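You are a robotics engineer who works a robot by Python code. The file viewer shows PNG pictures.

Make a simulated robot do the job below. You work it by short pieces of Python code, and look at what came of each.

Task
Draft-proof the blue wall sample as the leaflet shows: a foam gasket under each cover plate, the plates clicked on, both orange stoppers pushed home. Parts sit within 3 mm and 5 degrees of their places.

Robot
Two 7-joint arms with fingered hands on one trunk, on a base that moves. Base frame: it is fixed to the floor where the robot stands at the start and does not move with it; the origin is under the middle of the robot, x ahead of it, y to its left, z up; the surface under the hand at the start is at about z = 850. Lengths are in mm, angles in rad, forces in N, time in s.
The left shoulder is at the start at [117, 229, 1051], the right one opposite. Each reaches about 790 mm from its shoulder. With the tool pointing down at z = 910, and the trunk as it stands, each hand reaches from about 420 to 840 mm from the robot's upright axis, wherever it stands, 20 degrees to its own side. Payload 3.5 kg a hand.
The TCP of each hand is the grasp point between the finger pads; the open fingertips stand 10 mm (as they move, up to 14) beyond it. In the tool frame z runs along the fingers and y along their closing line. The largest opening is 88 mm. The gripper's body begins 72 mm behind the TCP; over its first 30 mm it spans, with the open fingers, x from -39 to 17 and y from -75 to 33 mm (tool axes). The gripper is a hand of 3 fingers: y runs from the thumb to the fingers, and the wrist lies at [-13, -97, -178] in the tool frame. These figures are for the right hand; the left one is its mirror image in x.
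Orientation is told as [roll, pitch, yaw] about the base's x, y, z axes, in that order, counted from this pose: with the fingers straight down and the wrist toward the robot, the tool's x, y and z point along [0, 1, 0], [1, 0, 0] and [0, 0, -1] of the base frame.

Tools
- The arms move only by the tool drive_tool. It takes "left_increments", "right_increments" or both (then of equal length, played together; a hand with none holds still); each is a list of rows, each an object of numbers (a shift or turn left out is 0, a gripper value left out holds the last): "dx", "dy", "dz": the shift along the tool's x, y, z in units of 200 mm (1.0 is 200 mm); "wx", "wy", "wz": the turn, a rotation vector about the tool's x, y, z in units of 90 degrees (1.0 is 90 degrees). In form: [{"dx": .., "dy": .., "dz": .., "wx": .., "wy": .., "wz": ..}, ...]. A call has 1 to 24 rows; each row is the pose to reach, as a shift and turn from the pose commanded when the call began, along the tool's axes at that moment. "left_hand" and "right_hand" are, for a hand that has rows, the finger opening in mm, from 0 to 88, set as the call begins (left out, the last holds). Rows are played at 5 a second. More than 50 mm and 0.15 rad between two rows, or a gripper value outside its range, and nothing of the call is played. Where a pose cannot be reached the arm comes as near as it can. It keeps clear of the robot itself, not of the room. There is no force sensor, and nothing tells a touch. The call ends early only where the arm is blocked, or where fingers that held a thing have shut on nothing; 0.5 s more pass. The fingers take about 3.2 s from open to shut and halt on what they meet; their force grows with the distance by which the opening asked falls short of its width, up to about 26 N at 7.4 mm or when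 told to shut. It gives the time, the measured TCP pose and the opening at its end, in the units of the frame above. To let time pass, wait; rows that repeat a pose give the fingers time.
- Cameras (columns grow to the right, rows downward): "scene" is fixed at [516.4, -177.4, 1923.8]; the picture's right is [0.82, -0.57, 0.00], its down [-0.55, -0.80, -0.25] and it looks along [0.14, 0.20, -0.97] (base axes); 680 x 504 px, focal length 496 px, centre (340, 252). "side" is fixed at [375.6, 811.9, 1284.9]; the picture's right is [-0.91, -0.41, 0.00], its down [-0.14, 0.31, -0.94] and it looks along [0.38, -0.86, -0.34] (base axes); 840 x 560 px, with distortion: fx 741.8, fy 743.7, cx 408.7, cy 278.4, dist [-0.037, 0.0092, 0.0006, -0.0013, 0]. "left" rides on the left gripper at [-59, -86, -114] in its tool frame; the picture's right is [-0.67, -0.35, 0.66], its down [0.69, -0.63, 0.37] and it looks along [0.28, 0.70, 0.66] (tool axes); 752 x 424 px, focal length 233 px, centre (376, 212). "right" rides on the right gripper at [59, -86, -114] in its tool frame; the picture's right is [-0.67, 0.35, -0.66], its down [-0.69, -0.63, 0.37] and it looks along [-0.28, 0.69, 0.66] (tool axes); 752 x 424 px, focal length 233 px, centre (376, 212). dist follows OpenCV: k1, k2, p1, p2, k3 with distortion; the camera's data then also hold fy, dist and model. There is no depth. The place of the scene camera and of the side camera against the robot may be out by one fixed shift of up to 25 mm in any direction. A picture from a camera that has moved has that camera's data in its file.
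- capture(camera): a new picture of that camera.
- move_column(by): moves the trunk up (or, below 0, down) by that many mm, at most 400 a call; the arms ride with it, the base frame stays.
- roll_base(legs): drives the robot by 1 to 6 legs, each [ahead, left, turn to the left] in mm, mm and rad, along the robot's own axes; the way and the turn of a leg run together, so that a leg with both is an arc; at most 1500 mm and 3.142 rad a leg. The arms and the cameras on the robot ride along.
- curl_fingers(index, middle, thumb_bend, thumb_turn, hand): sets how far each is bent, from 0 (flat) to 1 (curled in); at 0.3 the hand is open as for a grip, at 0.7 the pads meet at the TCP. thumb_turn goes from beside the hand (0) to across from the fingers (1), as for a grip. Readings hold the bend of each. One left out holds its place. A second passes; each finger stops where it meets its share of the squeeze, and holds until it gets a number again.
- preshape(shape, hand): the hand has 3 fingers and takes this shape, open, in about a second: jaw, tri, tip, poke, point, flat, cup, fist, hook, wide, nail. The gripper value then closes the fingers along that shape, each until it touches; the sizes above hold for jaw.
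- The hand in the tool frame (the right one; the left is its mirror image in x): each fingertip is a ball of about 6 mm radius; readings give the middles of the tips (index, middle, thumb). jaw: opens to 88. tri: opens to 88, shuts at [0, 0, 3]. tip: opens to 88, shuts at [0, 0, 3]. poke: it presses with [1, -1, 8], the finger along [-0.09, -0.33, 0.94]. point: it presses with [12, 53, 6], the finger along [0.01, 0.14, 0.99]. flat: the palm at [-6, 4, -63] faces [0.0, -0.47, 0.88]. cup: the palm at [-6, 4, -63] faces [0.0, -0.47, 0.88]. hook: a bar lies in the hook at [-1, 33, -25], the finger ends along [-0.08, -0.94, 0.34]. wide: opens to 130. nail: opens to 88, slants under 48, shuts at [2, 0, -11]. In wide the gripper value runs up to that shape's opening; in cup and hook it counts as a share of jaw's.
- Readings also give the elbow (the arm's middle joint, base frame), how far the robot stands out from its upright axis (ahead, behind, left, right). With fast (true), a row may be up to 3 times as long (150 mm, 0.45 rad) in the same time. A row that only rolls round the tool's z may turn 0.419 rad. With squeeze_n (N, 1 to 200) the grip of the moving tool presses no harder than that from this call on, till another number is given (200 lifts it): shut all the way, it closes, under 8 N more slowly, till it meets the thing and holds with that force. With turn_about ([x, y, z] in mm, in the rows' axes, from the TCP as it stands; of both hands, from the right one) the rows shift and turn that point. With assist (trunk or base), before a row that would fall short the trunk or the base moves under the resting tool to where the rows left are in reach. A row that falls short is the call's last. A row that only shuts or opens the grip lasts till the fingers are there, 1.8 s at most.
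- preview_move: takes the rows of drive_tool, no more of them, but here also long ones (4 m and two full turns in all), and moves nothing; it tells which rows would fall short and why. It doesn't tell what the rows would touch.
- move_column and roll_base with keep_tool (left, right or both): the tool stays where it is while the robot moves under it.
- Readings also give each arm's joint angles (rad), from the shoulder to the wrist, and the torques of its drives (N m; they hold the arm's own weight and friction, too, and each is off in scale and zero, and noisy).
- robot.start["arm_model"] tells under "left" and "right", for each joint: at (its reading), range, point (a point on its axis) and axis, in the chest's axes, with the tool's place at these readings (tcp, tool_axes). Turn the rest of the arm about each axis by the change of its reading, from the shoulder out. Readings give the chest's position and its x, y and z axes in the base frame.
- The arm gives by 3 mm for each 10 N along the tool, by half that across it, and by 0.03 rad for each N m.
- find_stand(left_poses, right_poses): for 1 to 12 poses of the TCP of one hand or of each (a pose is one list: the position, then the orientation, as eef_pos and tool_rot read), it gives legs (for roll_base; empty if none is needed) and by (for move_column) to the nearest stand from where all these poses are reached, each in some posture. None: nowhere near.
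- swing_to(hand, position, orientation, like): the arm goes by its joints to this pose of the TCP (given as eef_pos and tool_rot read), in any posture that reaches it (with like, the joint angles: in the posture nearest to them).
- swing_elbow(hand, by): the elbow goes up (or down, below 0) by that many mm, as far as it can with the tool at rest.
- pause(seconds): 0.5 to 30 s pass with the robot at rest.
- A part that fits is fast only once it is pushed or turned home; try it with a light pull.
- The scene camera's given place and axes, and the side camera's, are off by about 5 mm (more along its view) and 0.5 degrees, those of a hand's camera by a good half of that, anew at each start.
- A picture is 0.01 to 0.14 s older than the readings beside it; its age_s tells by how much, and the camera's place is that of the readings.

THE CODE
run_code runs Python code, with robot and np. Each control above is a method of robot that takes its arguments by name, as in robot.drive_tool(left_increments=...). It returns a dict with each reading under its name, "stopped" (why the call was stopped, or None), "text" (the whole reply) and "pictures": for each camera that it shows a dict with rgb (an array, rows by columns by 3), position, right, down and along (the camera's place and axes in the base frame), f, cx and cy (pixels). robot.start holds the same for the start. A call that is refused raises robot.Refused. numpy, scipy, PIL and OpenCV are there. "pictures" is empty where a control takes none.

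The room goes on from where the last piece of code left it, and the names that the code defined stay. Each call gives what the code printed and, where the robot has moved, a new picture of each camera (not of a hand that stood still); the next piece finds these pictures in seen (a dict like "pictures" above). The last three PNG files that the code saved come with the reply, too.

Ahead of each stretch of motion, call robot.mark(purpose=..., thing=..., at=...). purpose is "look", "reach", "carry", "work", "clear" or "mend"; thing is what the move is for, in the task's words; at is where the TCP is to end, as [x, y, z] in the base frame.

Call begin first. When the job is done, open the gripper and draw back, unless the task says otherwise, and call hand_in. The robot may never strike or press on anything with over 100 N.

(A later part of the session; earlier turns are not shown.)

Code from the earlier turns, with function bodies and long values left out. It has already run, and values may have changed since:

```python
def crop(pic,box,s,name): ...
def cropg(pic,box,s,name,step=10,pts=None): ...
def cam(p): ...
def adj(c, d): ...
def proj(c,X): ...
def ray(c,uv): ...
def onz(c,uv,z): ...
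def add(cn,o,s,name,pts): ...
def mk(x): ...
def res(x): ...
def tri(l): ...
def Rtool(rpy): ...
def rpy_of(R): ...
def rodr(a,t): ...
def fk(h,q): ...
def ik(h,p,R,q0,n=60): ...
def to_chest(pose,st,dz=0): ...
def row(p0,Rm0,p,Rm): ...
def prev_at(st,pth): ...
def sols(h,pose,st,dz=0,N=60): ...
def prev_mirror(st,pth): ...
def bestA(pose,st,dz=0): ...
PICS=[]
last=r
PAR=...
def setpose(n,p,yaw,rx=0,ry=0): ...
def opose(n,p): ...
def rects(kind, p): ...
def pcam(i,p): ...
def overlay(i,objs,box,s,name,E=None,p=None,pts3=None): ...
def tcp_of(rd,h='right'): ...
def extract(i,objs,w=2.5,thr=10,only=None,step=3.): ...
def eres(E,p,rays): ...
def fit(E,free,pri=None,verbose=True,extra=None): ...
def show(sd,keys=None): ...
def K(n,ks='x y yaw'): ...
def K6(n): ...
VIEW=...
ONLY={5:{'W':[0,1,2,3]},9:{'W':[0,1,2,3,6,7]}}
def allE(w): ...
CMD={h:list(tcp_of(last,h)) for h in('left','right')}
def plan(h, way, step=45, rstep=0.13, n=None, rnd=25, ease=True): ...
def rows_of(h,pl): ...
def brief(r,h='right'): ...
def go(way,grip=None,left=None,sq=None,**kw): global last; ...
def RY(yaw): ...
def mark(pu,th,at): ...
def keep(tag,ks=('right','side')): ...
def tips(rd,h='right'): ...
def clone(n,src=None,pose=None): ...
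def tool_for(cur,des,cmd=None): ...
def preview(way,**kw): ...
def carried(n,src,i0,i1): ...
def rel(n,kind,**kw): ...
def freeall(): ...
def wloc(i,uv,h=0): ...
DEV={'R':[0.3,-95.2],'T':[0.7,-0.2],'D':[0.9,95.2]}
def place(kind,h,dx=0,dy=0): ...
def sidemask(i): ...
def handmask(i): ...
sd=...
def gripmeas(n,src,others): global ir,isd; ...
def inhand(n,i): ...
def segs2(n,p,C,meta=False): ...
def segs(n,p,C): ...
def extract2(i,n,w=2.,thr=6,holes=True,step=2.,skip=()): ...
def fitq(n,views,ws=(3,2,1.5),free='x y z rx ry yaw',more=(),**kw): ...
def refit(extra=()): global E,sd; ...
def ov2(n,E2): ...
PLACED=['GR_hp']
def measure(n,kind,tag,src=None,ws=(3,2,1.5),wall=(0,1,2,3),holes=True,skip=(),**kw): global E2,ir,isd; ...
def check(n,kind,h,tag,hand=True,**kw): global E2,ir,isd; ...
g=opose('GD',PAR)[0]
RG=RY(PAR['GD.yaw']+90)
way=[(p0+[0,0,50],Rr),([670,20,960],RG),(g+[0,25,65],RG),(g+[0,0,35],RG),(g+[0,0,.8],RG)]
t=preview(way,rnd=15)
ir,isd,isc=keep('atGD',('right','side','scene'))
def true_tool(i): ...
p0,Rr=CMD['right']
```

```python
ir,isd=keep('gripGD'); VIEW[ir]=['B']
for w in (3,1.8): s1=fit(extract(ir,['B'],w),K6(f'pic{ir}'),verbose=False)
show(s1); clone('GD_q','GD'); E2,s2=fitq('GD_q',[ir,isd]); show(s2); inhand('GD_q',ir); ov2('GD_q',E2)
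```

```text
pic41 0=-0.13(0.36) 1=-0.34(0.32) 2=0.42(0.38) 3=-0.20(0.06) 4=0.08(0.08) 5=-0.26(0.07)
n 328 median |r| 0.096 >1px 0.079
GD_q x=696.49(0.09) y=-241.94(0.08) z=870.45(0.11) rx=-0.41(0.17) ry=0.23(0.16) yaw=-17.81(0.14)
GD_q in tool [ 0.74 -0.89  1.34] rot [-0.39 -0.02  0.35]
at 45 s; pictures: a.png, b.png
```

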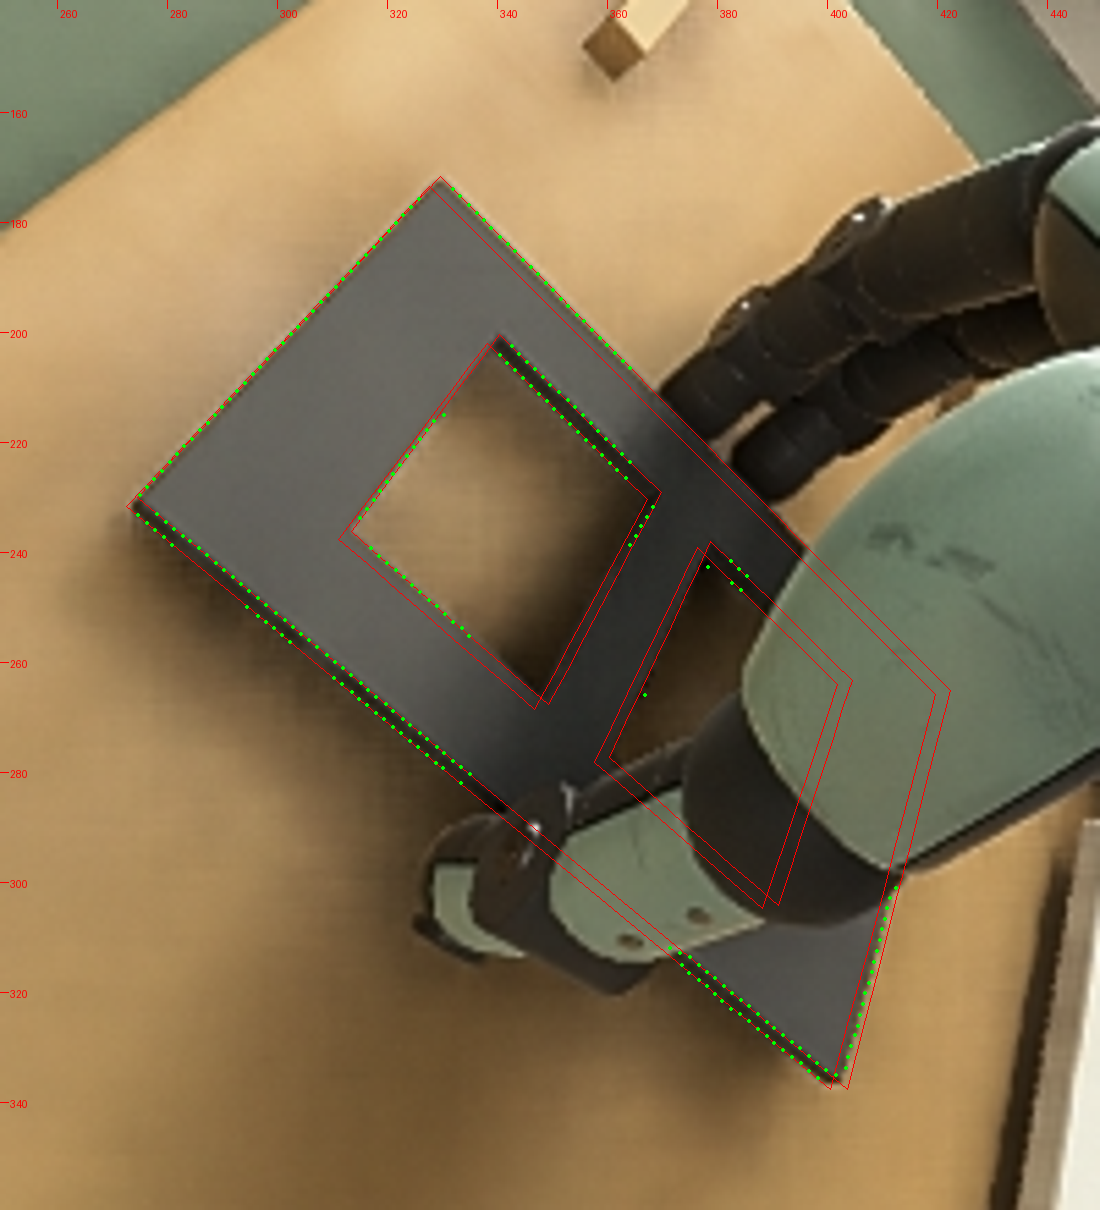

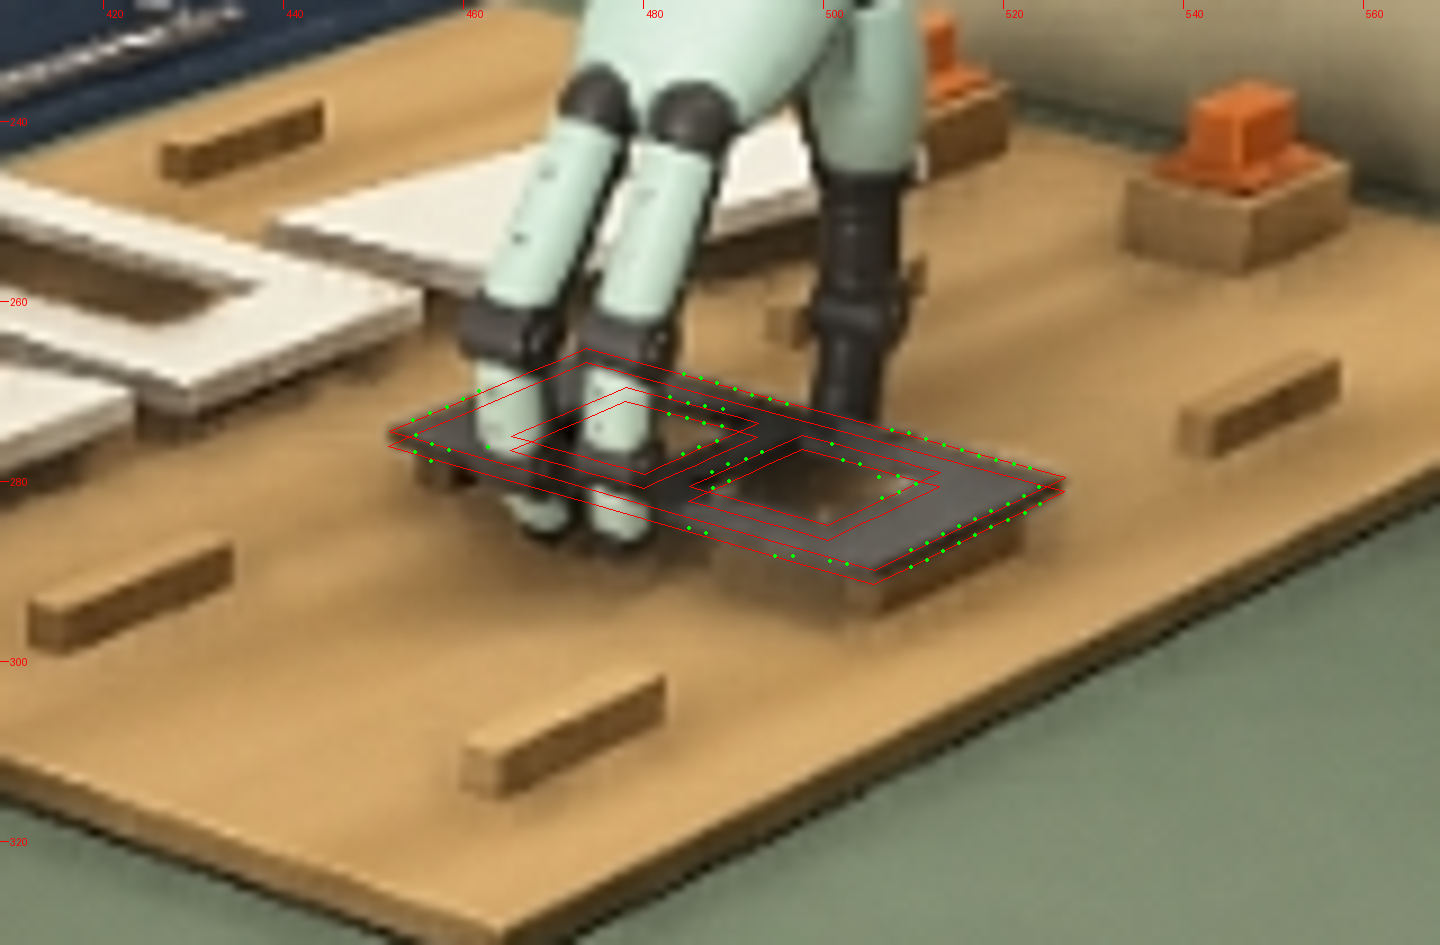

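```python
def play(pl,grip=None,sq=None,**kw):
    global last
    a=dict(right_increments=rows_of('right',pl),**kw)
    if grip is not None: a['right_hand']=grip
    if sq is not None: a['squeeze_n']=sq
    r=robot.drive_tool(**a); last=r; CMD['right']=list(pl[-1]); brief(r)
    if r['stopped']: print(r['text']); CMD['right']=list(tcp_of(r))
    return r
def chain(pre,way,post=(),**kw):
    sv=CMD['right']
    if pre: CMD['right']=list(pre[-1])
    pl=list(pre)+plan('right',way,**kw)+list(post); CMD['right']=sv; return pl
def pv(pl): 
    t=robot.preview_move(right_increments=rows_of('right',pl))['text'].split('\n')[0]; print(len(pl),t); return t.startswith('every')
DEV['D']=[0.3,95.3]
cur=opose('GD_q',PAR); p1,R1=tool_for(cur,place('D',16.5,dy=-1.5),cmd=true_tool(ir)); p0,Rr=CMD['right']
Z=np.array([0,0,1.])
pl=chain([(p0,Rr),(p0+4*Z,Rr),(p0+12*Z,Rr)],[(p0+48*Z,Rr),([675,0,955],R1),(p1+[-8,-30,42],R1),(p1+25*Z,R1),(p1+7*Z,R1)],[(p1,R1)],rnd=20)
if pv(pl):
    mark('carry','foam gasket for the outlet',p1-7*Z)
    r=play(pl,grip=0)
```

```text
20 every row is in reach
t 50.3 stopped None pos [715.7 346.6 916. ] rpy [-0.23 -0.34 73.74] err [-0.52 -0.75  0.6 ] [-0.11 -0.23 -0.11] w 54.2 tips [[5.3, 32.5, 2.8], [-9.8, 33.5, 3.5], [-1.2, -34.5, 1.8]] 
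   q [2.363, 0.548, -1.925, 1.408, 2.335, -0.634, 0.232] tau [14.11, 5.49, 4.84, -3.32, -0.02, 0.3, 0.03] elbow [607.1, -12.0, 1185.4] chest [240.7, 128.0, 1030.5]
at 50 s; pictures: scene, right, side
```

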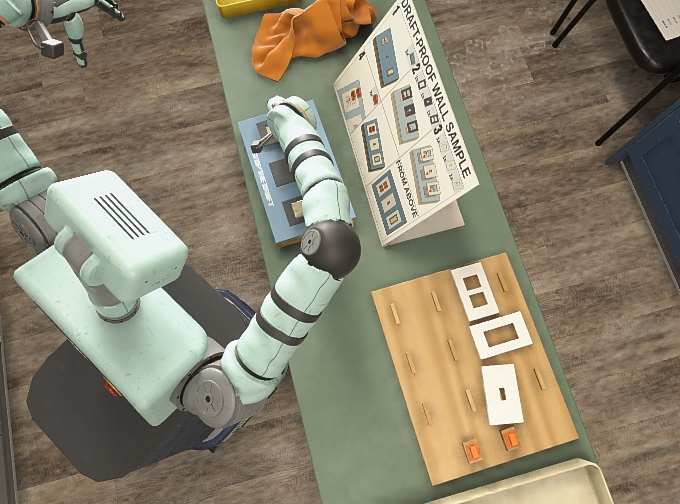

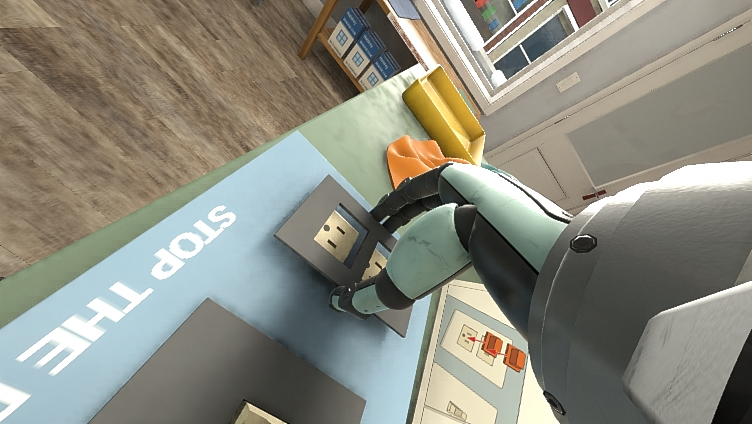

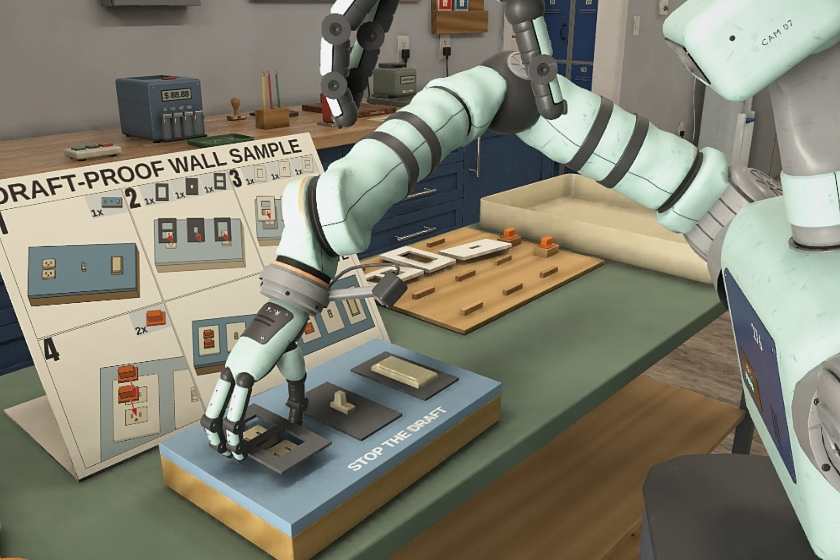

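```python
measure('GD_q','D','hovGD',ws=(4,3,2,1.5),holes=False)
print([wloc(3,np.array(p)/16+[225,415])[:2] for p in [(97,500),(413,683),(843,430),(545,757),(882,945),(1314,678)]])
print([wloc(34,np.array(p)/5.5+[250,140])[:2] for p in [(654,132),(759,257)]],[wloc(32,np.array(p)/5.5+[250,140])[:2] for p in [(589,176),(694,291)]])
def wl(X): t,R=opose('W',PAR); return R.T@(X-t)
for a,b,c_ in [((835,640),(785,111),(718,148)),((1012,540),(762,148),(693,186)),((1037,648),(740,87),(672,126))]:
    X,e=tri([(pcam(3,PAR),np.array(a)/16+[225,415]),(pcam(34,PAR),np.array(b)/5.5+[250,140]),(pcam(32,PAR),np.array(c_)/5.5+[250,140])]); print('slot',wl(X),e)
```

```text
pic43 0=0.03(0.24) 1=-1.31(0.18) 2=-0.49(0.14) 3=0.03(0.07) 4=-0.02(0.08) 5=0.01(0.07)
carried: GD_q rel. to place [ 0.06 -0.19 18.46] rot [-0.22 -0.09 -0.19]
n 224 median |r| 0.073 >1px 0.009
GD_q rel. to place [ 0.7 -0.2 17.7] rot [-0.06 -0.58  0.91]
GD_q in tool [-1.16  0.82  1.6 ] rot [-0.39 -0.31  1.38]
[array([ 34.28, 111.05]), array([  5.99, 111.29]), array([ 7.1 , 78.89]), array([ -5.22, 111.23]), array([-32.8 , 111.06]), array([-32.17,  78.83])]
[array([-33.16,  80.34]), array([-5.42, 80.79])] [array([-32.72,  80.02]), array([-5.65, 80.16])]
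slot [-19.43 101.78   8.58] [array([0.2, 0.2]), array([0. , 0.1]), array([ 0.2, -0. ])]
slot [-19.23  88.9    8.58] [array([0., 0.]), array([-0.1,  0.1]), array([ 0.2, -0.1])]
slot [-28.55  95.32   8.69] [array([0.1, 0.1]), array([ 0.1, -0. ]), array([0.1, 0. ])]
at 50 s; pictures: a.png, b.png
```

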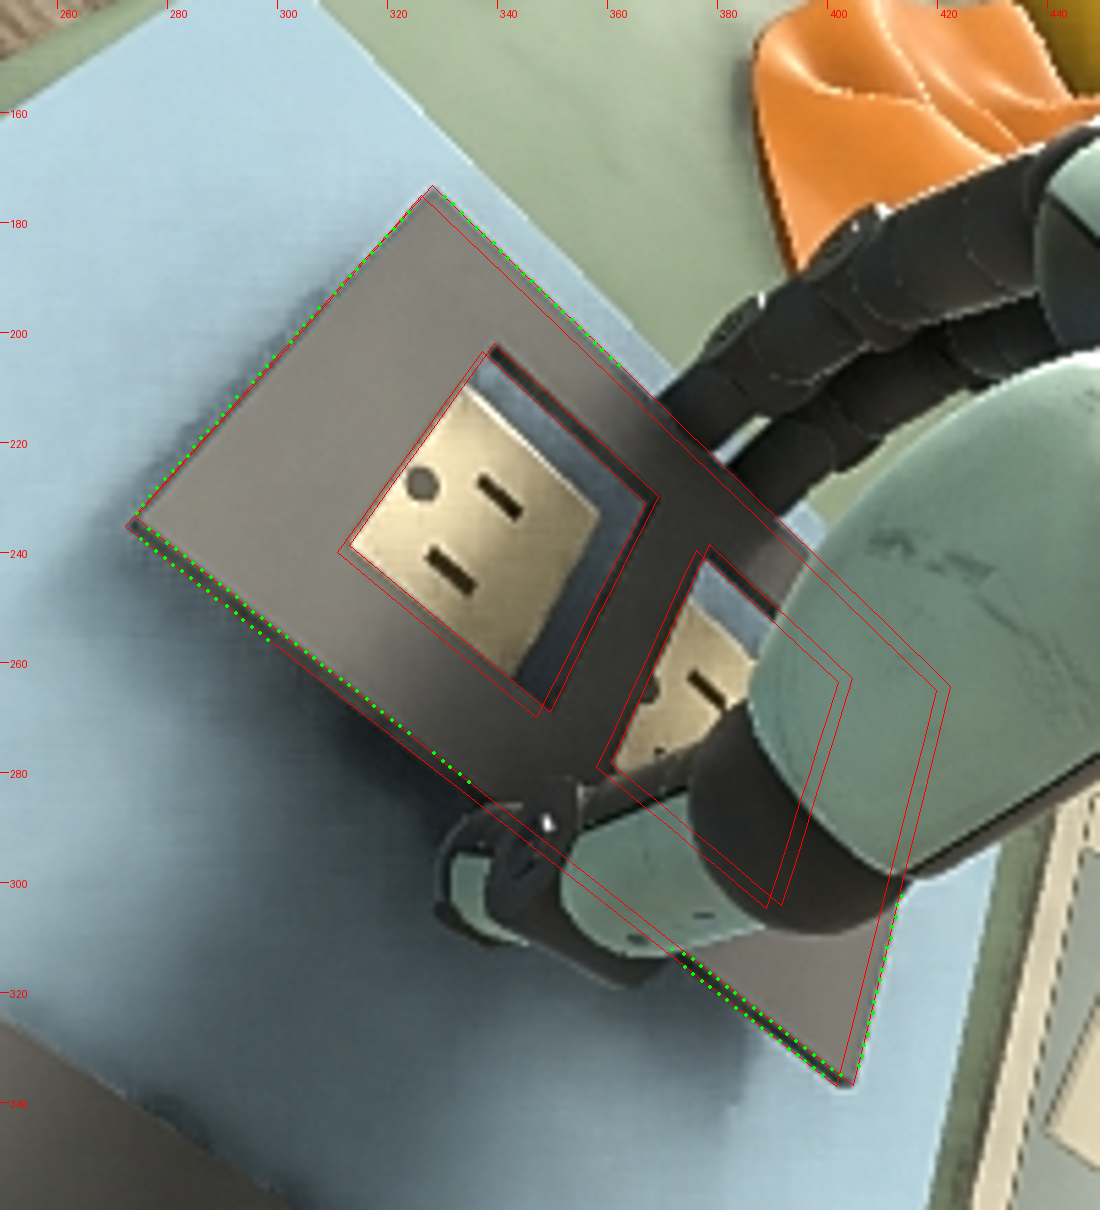

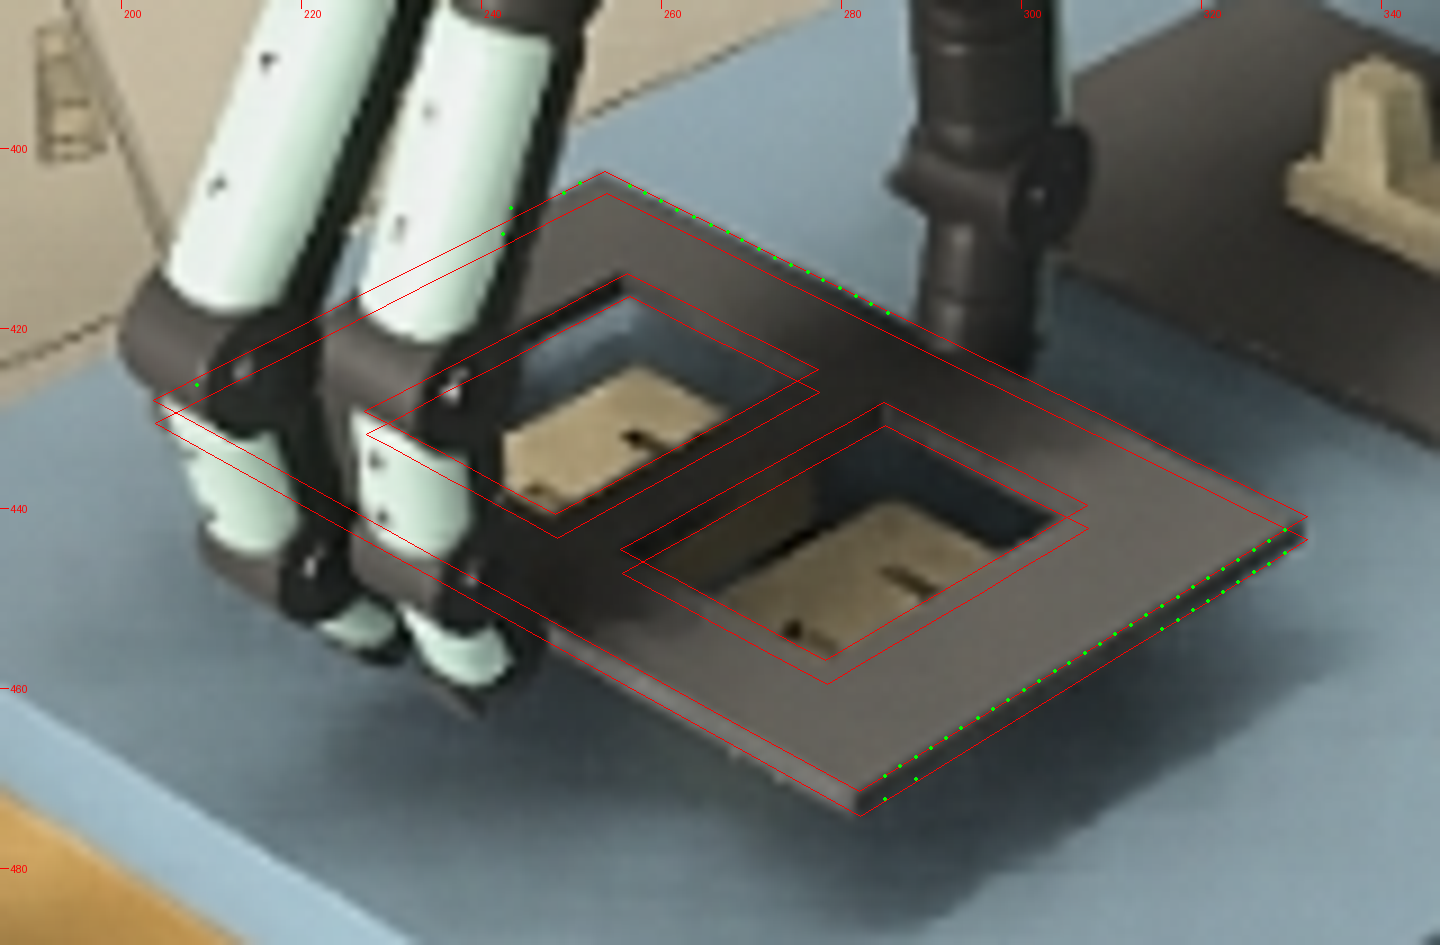

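```python
DEV['D']=[0.2,95.3]
cur=opose('GD_q',PAR)
r=play([tool_for(cur,place('D',h)) for h in (15.5,13,10.5,8.5)])
```

```text
t 51.3 stopped None pos [715.9 348.2 907.7] rpy [ 0.34 -0.46 72.82] err [0.4  0.45 1.5 ] [-0.05 -0.25 -0.12] w 54.2 tips [[4.6, 31.2, 2.7], [-9.2, 33.0, 3.3], [-0.7, -36.1, 1.9]] 
   q [2.36, 0.541, -1.944, 1.419, 2.313, -0.6, 0.258] tau [12.95, 3.85, 3.68, -2.18, -0.09, 0.12, 0.09] elbow [608.0, -9.8, 1183.1] chest [240.2, 127.8, 1030.6]
at 51 s; pictures: scene, right, side
```

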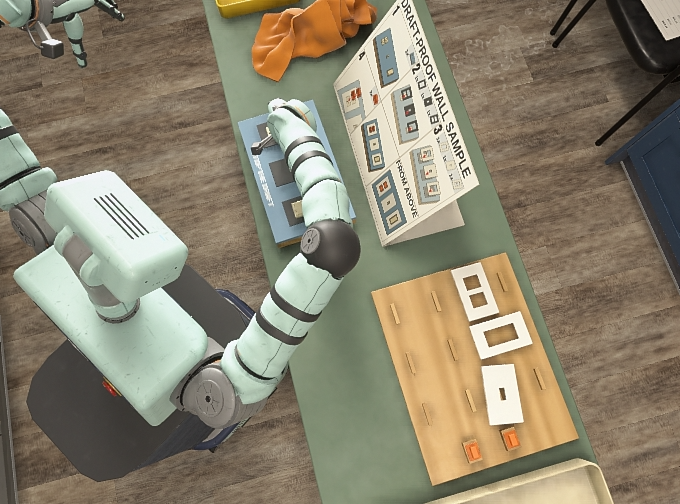

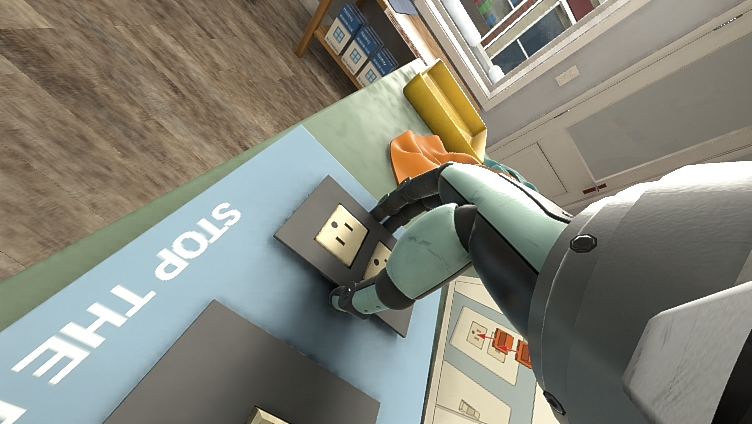

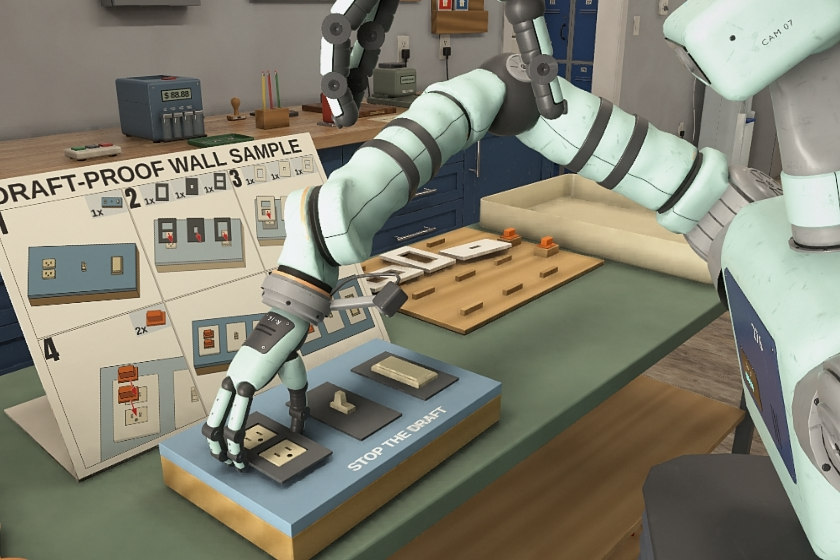

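```python
measure('GD_q','D','lowGD',holes=False)
```

```text
pic45 0=0.05(0.23) 1=-0.52(0.16) 2=-1.47(0.13) 3=0.12(0.07) 4=-0.03(0.07) 5=-0.01(0.07)
carried: GD_q rel. to place [-0.01 -0.32  8.72] rot [-0.01 -0.09 -0.12]
n 224 median |r| 0.062 >1px 0.009
GD_q rel. to place [-0.03 -0.45  8.77] rot [ 0.1  -0.78 -0.19]
GD_q in tool [-0.15  0.31  2.55] rot [-0.31 -1.06  1.29]
at 51 s; pictures: a.png, b.png
```

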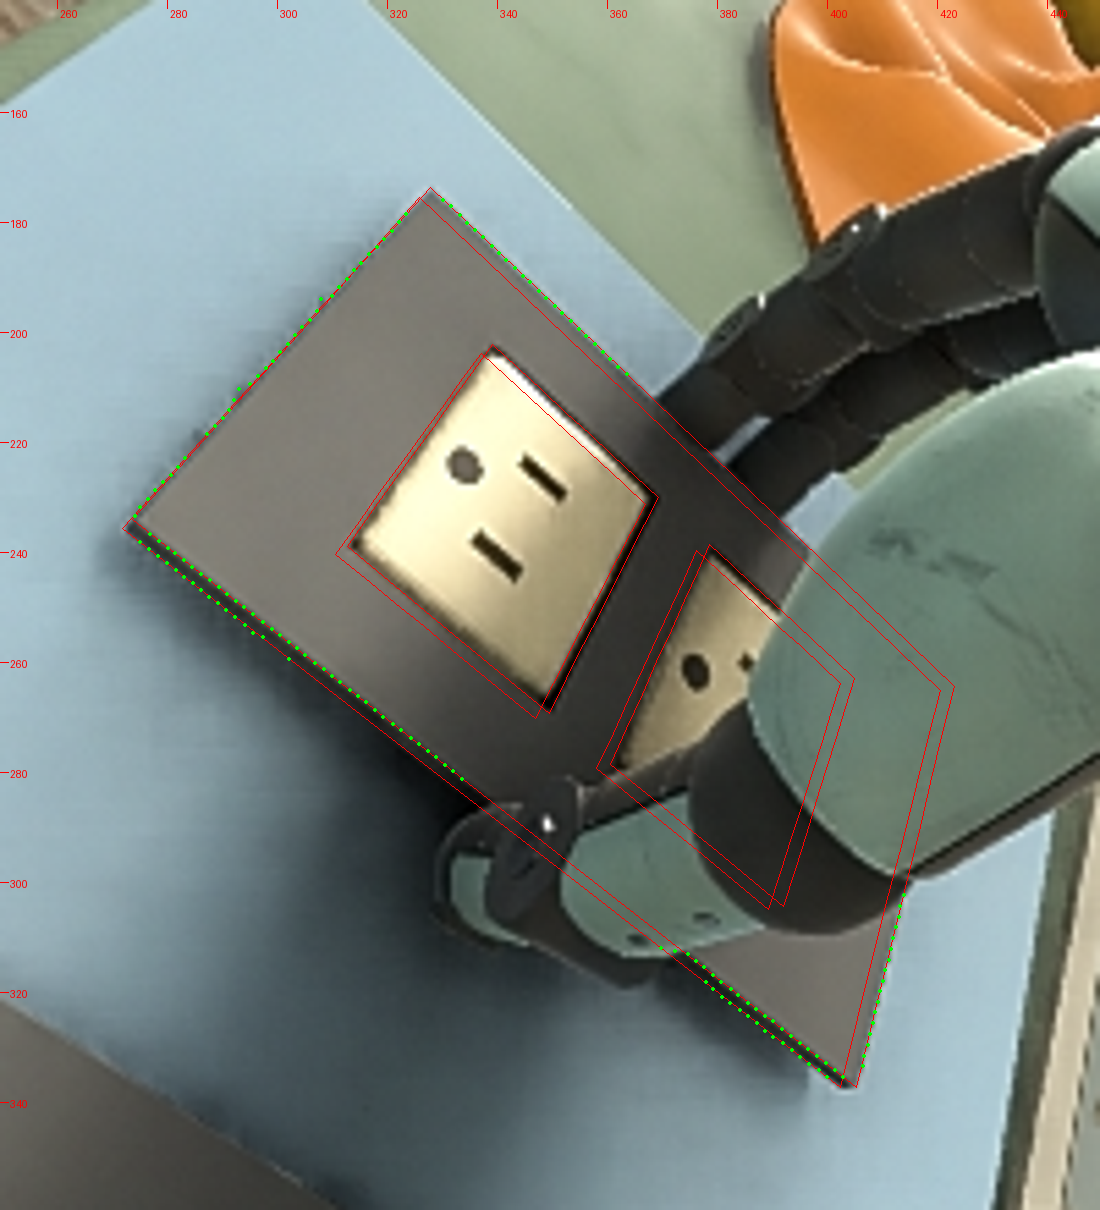

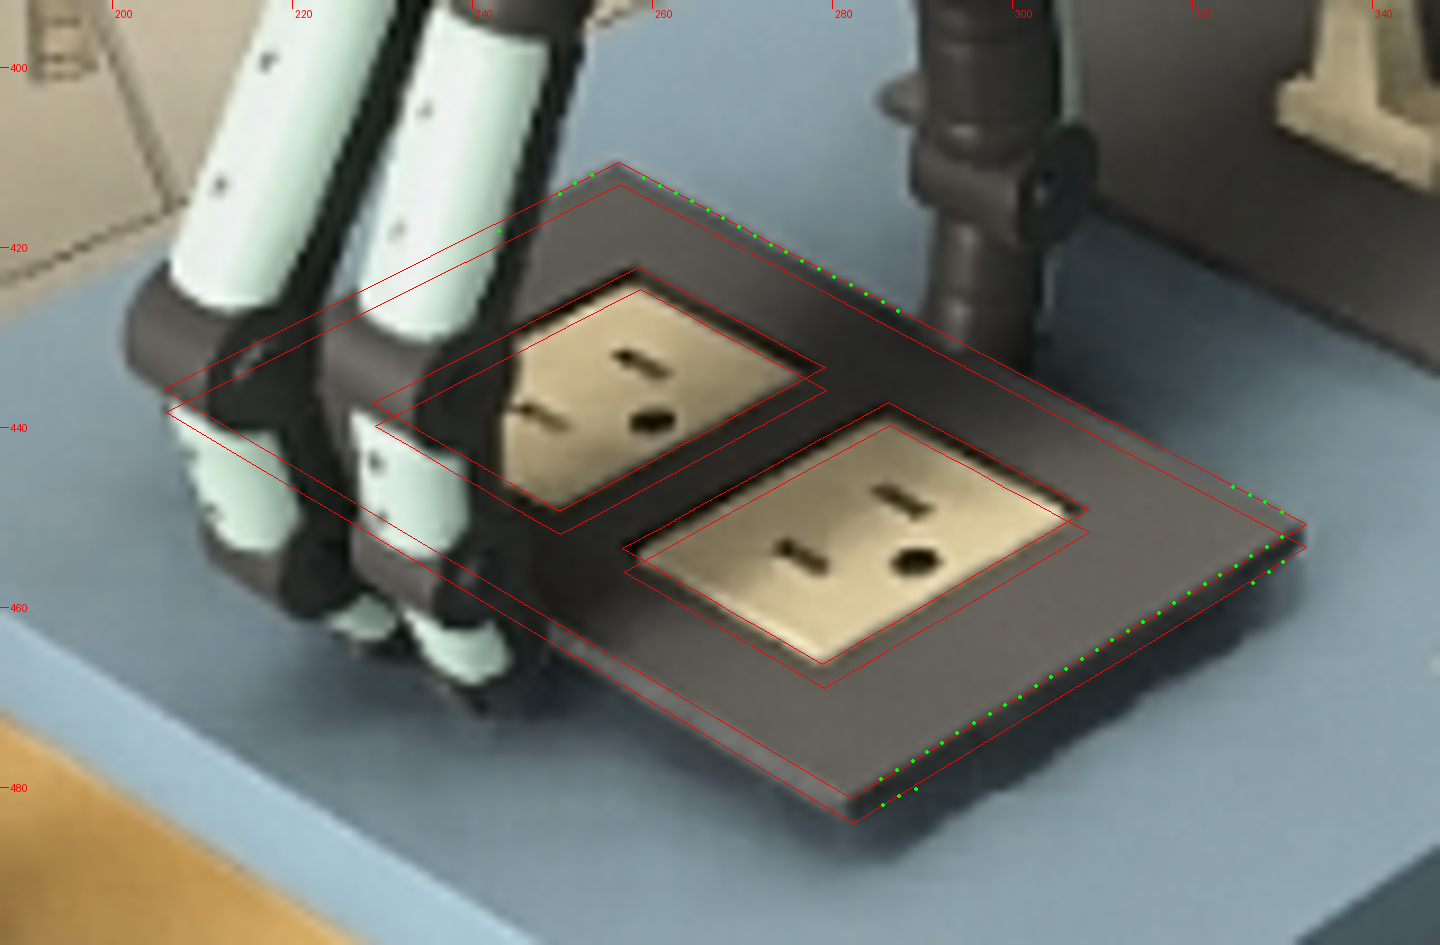

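```python
p0,Rr=CMD['right']
mark('clear','foam gasket for the outlet',p0+[0,0,40])
r=play([(p0,Rr)],grip=74)
```

```text
t 52.8 stopped None pos [715.3 348.7 907.1] rpy [ 0.34 -0.46 72.82] err [-0.2   0.95  0.9 ] [-0.05 -0.25 -0.12] w 76.7 tips [[5.4, 42.2, 4.9], [-8.7, 46.5, 3.1], [0.3, -44.2, 2.8]] 
   q [2.36, 0.539, -1.944, 1.419, 2.313, -0.6, 0.258] tau [12.94, 4.08, 3.96, -2.5, 0.05, -0.11, 0.01] elbow [608.0, -9.8, 1183.1] chest [240.5, 127.9, 1030.5]
at 53 s; pictures: scene, right, side
```

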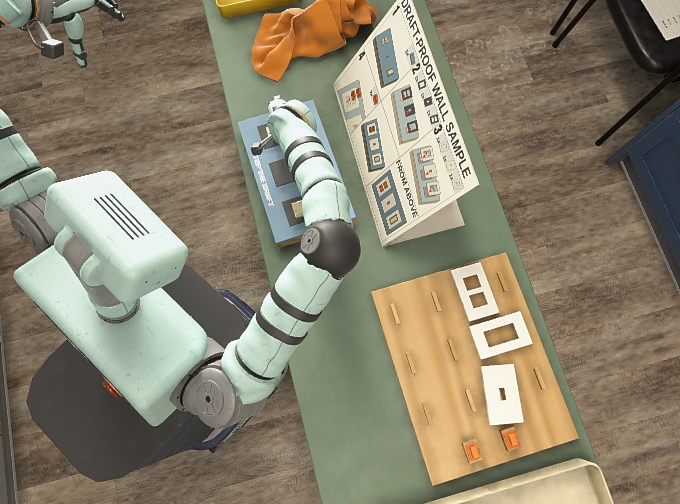

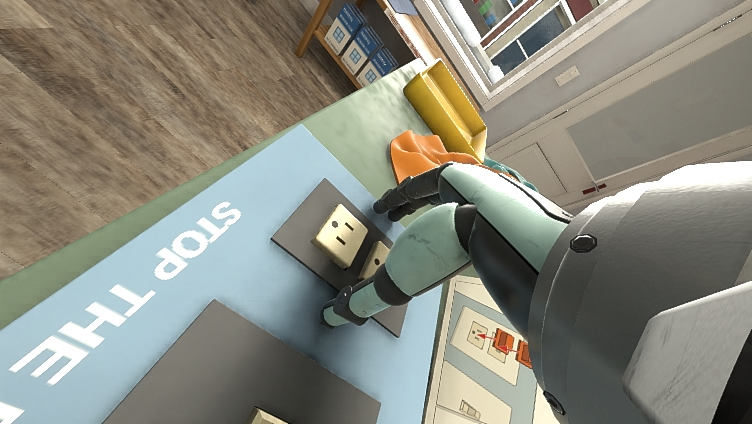

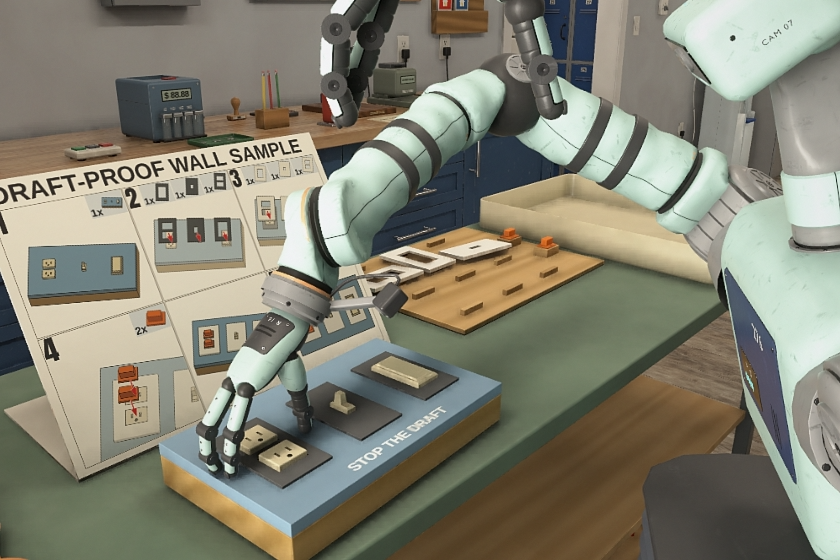

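```python
check('GD_q2','D',2.8,'relGD')
clone('GD_hp','GD_q2'); PAR['GD_hp.rx']=PAR['GD_hp.ry']=0; VIEW[ir].append('GD_hp'); ONLY[ir]['GD_hp']=[0,1,3]
for n in('PD','PR','PT'): clone(n+'_q0',n); PAR[n+'_q0.x']-=2; PAR[n+'_q0.z']-=1
PV={'PD_q0':[0,1,2,12,15,44],'PR_q0':[0,1,2,9,38,41,26,44],'PT_q0':[0,1,21,24,26,28,44]}
for w in (3,2,1.5):
    E3=[e for n,v in PV.items() for i in v for e in extract2(i,n,w,thr=15)]
    s3=fit(E3,[k for n in PV for k in K(n,'x y z rx ry yaw')]+'pL pW pRl pRw pDl pDw pTl pTw'.split())
show(s3); print(PAR['B.z'])
for n in PV:
    t,R=opose(n,PAR); print(n,[(t+R@np.array([a*57,b*35,0]))[2].round(1) for a,b in((-1,1),(1,1),(1,-1),(-1,-1))])
overlay(12,['PD_q0'],(375,280,490,424),8,'a.png',E3); overlay(26,['PT_q0','PR_q0'],(350,265,490,424),7,'b.png',E3); overlay(44,list(PV),(360,220,540,300),8,'c.png',E3)
```

```text
n 322 median |r| 0.129 >1px 0.0
GD_q2 rel. to place [ 0.46 -0.26  2.73] rot [-0.18  0.05 -0.06]
n 2827 median |r| 0.282 >1px 0.102
n 2790 median |r| 0.282 >1px 0.094
n 2774 median |r| 0.27 >1px 0.079
PD_q0 x=854.09(0.15) y=-184.05(0.07) z=868.93(0.10) rx=5.50(0.16) ry=0.08(0.14) yaw=71.69(0.21)
PR_q0 x=840.15(0.14) y=-286.72(0.06) z=869.94(0.10) rx=-0.62(0.20) ry=-0.10(0.12) yaw=-18.10(0.13)
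PT_q0 x=767.92(0.19) y=-379.50(0.08) z=870.29(0.14) rx=6.29(0.16) ry=1.52(0.12) yaw=59.75(0.18)
dims pL=114.15(0.19) pW=70.33(0.17) pRl=65.49(0.30) pRw=33.41(0.16) pDl=28.64(0.14) pDw=33.25(0.24) pTl=24.71(0.21) pTw=11.10(0.26)
858.619540081915
PD_q0 [np.float64(872.4), np.float64(872.2), np.float64(865.5), np.float64(865.7)]
PR_q0 [np.float64(869.5), np.float64(869.7), np.float64(870.4), np.float64(870.2)]
PT_q0 [np.float64(875.6), np.float64(872.6), np.float64(864.9), np.float64(868.0)]
at 53 s; pictures: a.png, b.png, c.png
```

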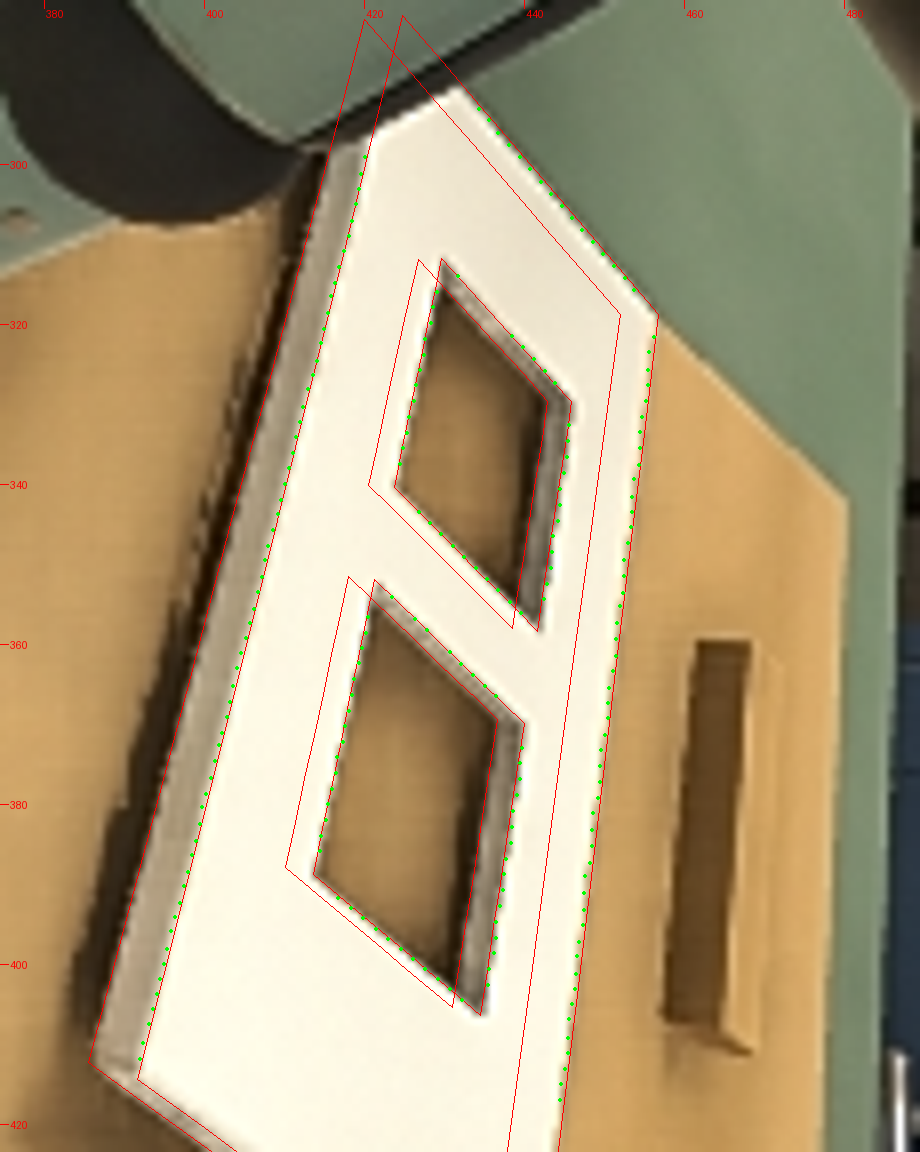

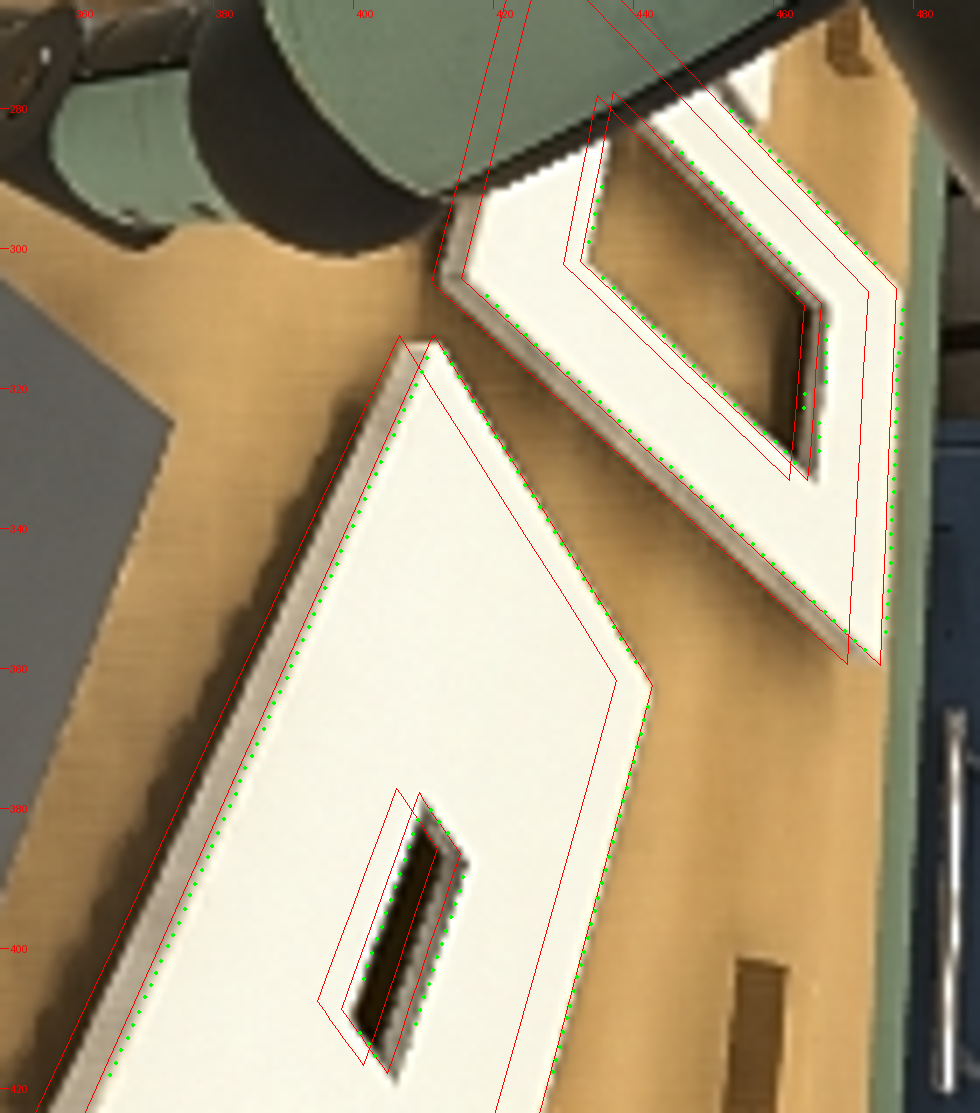

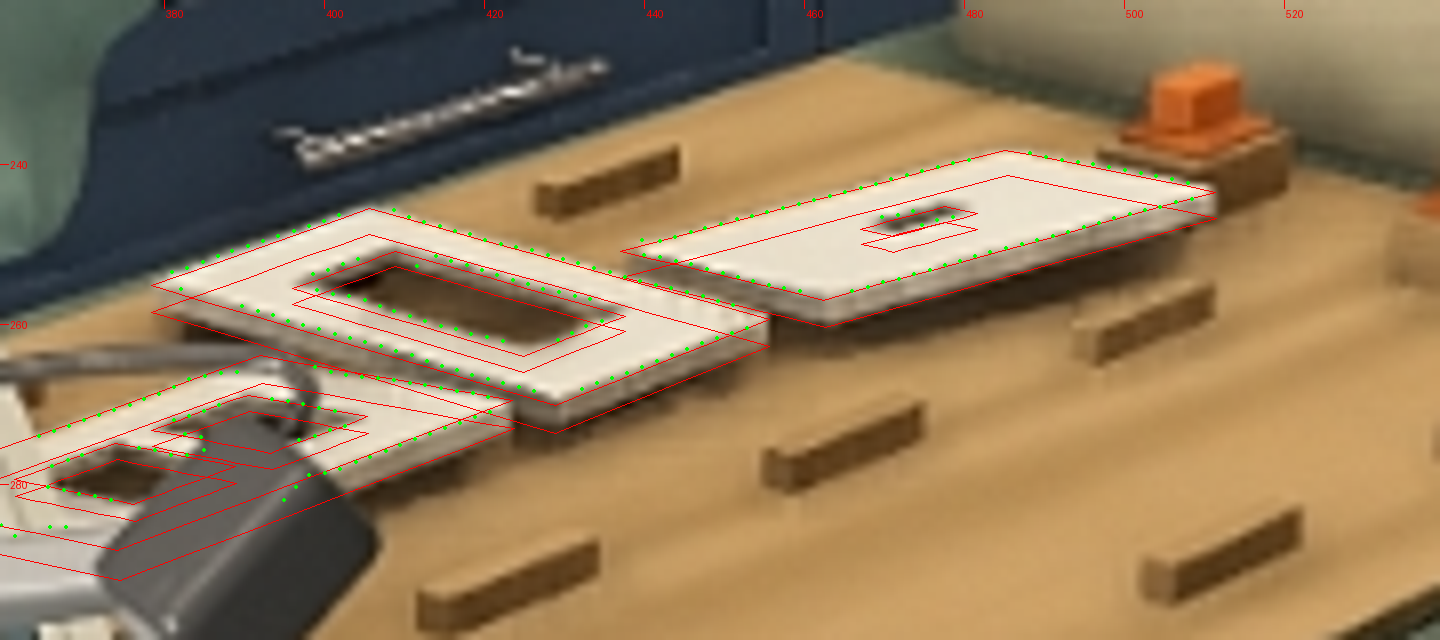

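```python
FL=np.diag([-1,1,-1.]); R180=np.diag([-1,-1,1.])
for n in('PD','PT'):
    t,R=opose(n+'_q0',PAR); clone(n+'_q0',pose=(t,R@R180))
t,R=opose('PT_q0',PAR); RT=R@FL; print(np.degrees(rpy_of(RT)))
p0,Rr=CMD['right']
pl=chain([(p0+15*Z,Rr)],[(p0+52*Z,Rr),([670,0,965],RY(22)),(t+[-15,35,70],RT),(t+R[:,2]*32,RT)],rnd=20)
if pv(pl):
    mark('reach','cover plate for the toggle switch',t+2*Z)
    r=play(pl,grip=82)
```

```text
[ -1.53   6.29 -30.42]
20 every row is in reach
t 57.3 stopped None pos [ 771.1 -382.9  901.8] rpy [ -1.32   6.13 -30.25] err [-0.28 -2.36 -0.29] [ 0.1  -0.24  0.14] w 81.0 tips [[4.5, 46.8, 2.9], [-9.2, 46.5, 4.2], [0.5, -47.9, 2.8]] 
   q [2.389, 2.103, -2.147, 1.656, 1.726, -1.363, 1.187] tau [3.91, -5.32, 6.38, -0.58, -0.27, 0.21, 0.07] elbow [412.7, -379.5, 1094.9] chest [241.3, 124.8, 1030.4]
at 57 s; pictures: scene, right, side
```

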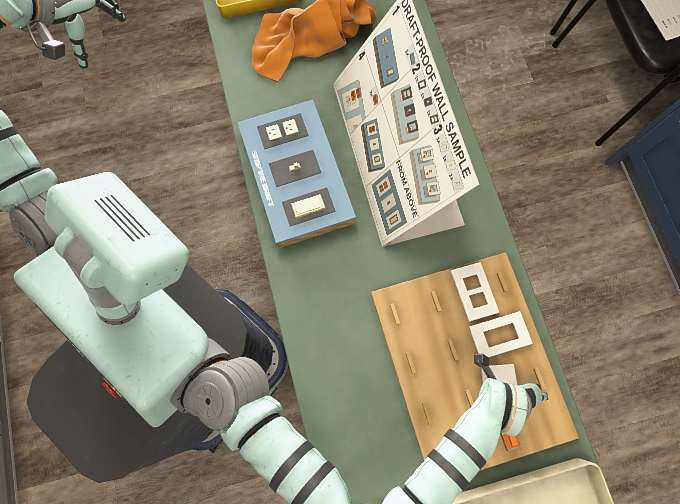

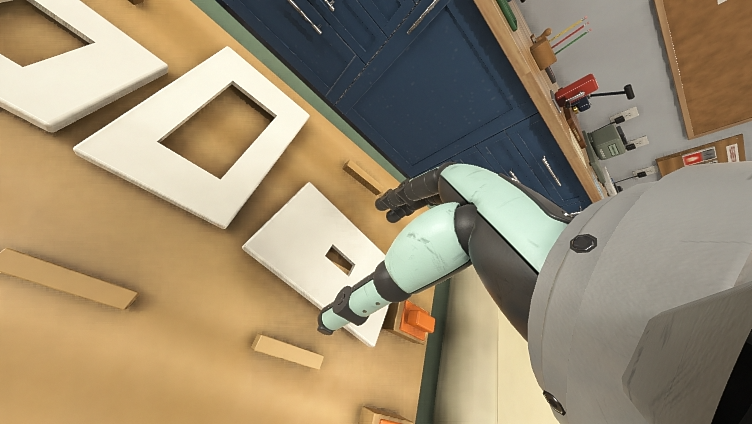

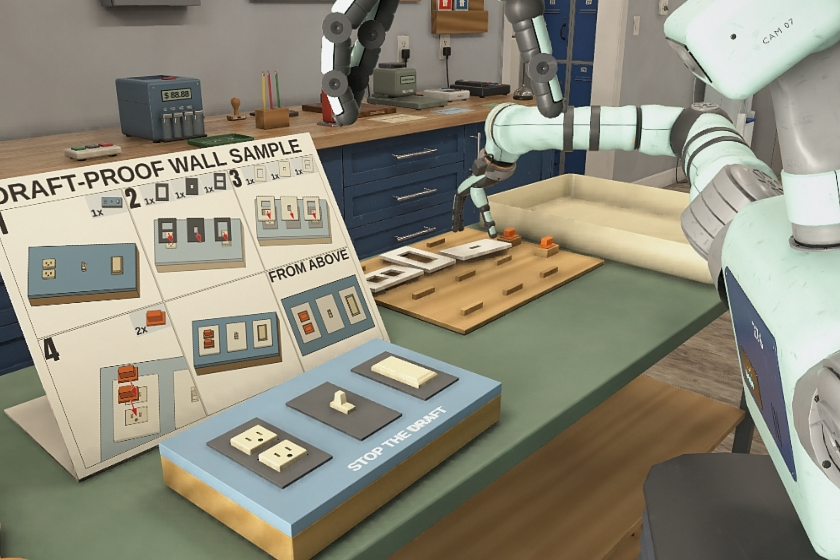

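```python
ir,isd,isc=keep('overPT',('right','side','scene'))
for i in (isd,isc): VIEW[i]=['GD_hp']; ONLY[i]={'GD_hp':[0,1,2,3]}
cropg(seen['right'],(0,0,330,250),4.5,'a.png',20)
overlay(ir,['B','PT_q0','PR_q0','PD_q0'],(200,130,460,424),4.5,'b.png',pts3=tips(last))
overlay(isd,[],(370,190,570,300),7.5,'c.png',pts3=tips(last))
```

```text
at 57 s; pictures: a.png, b.png, c.png
```

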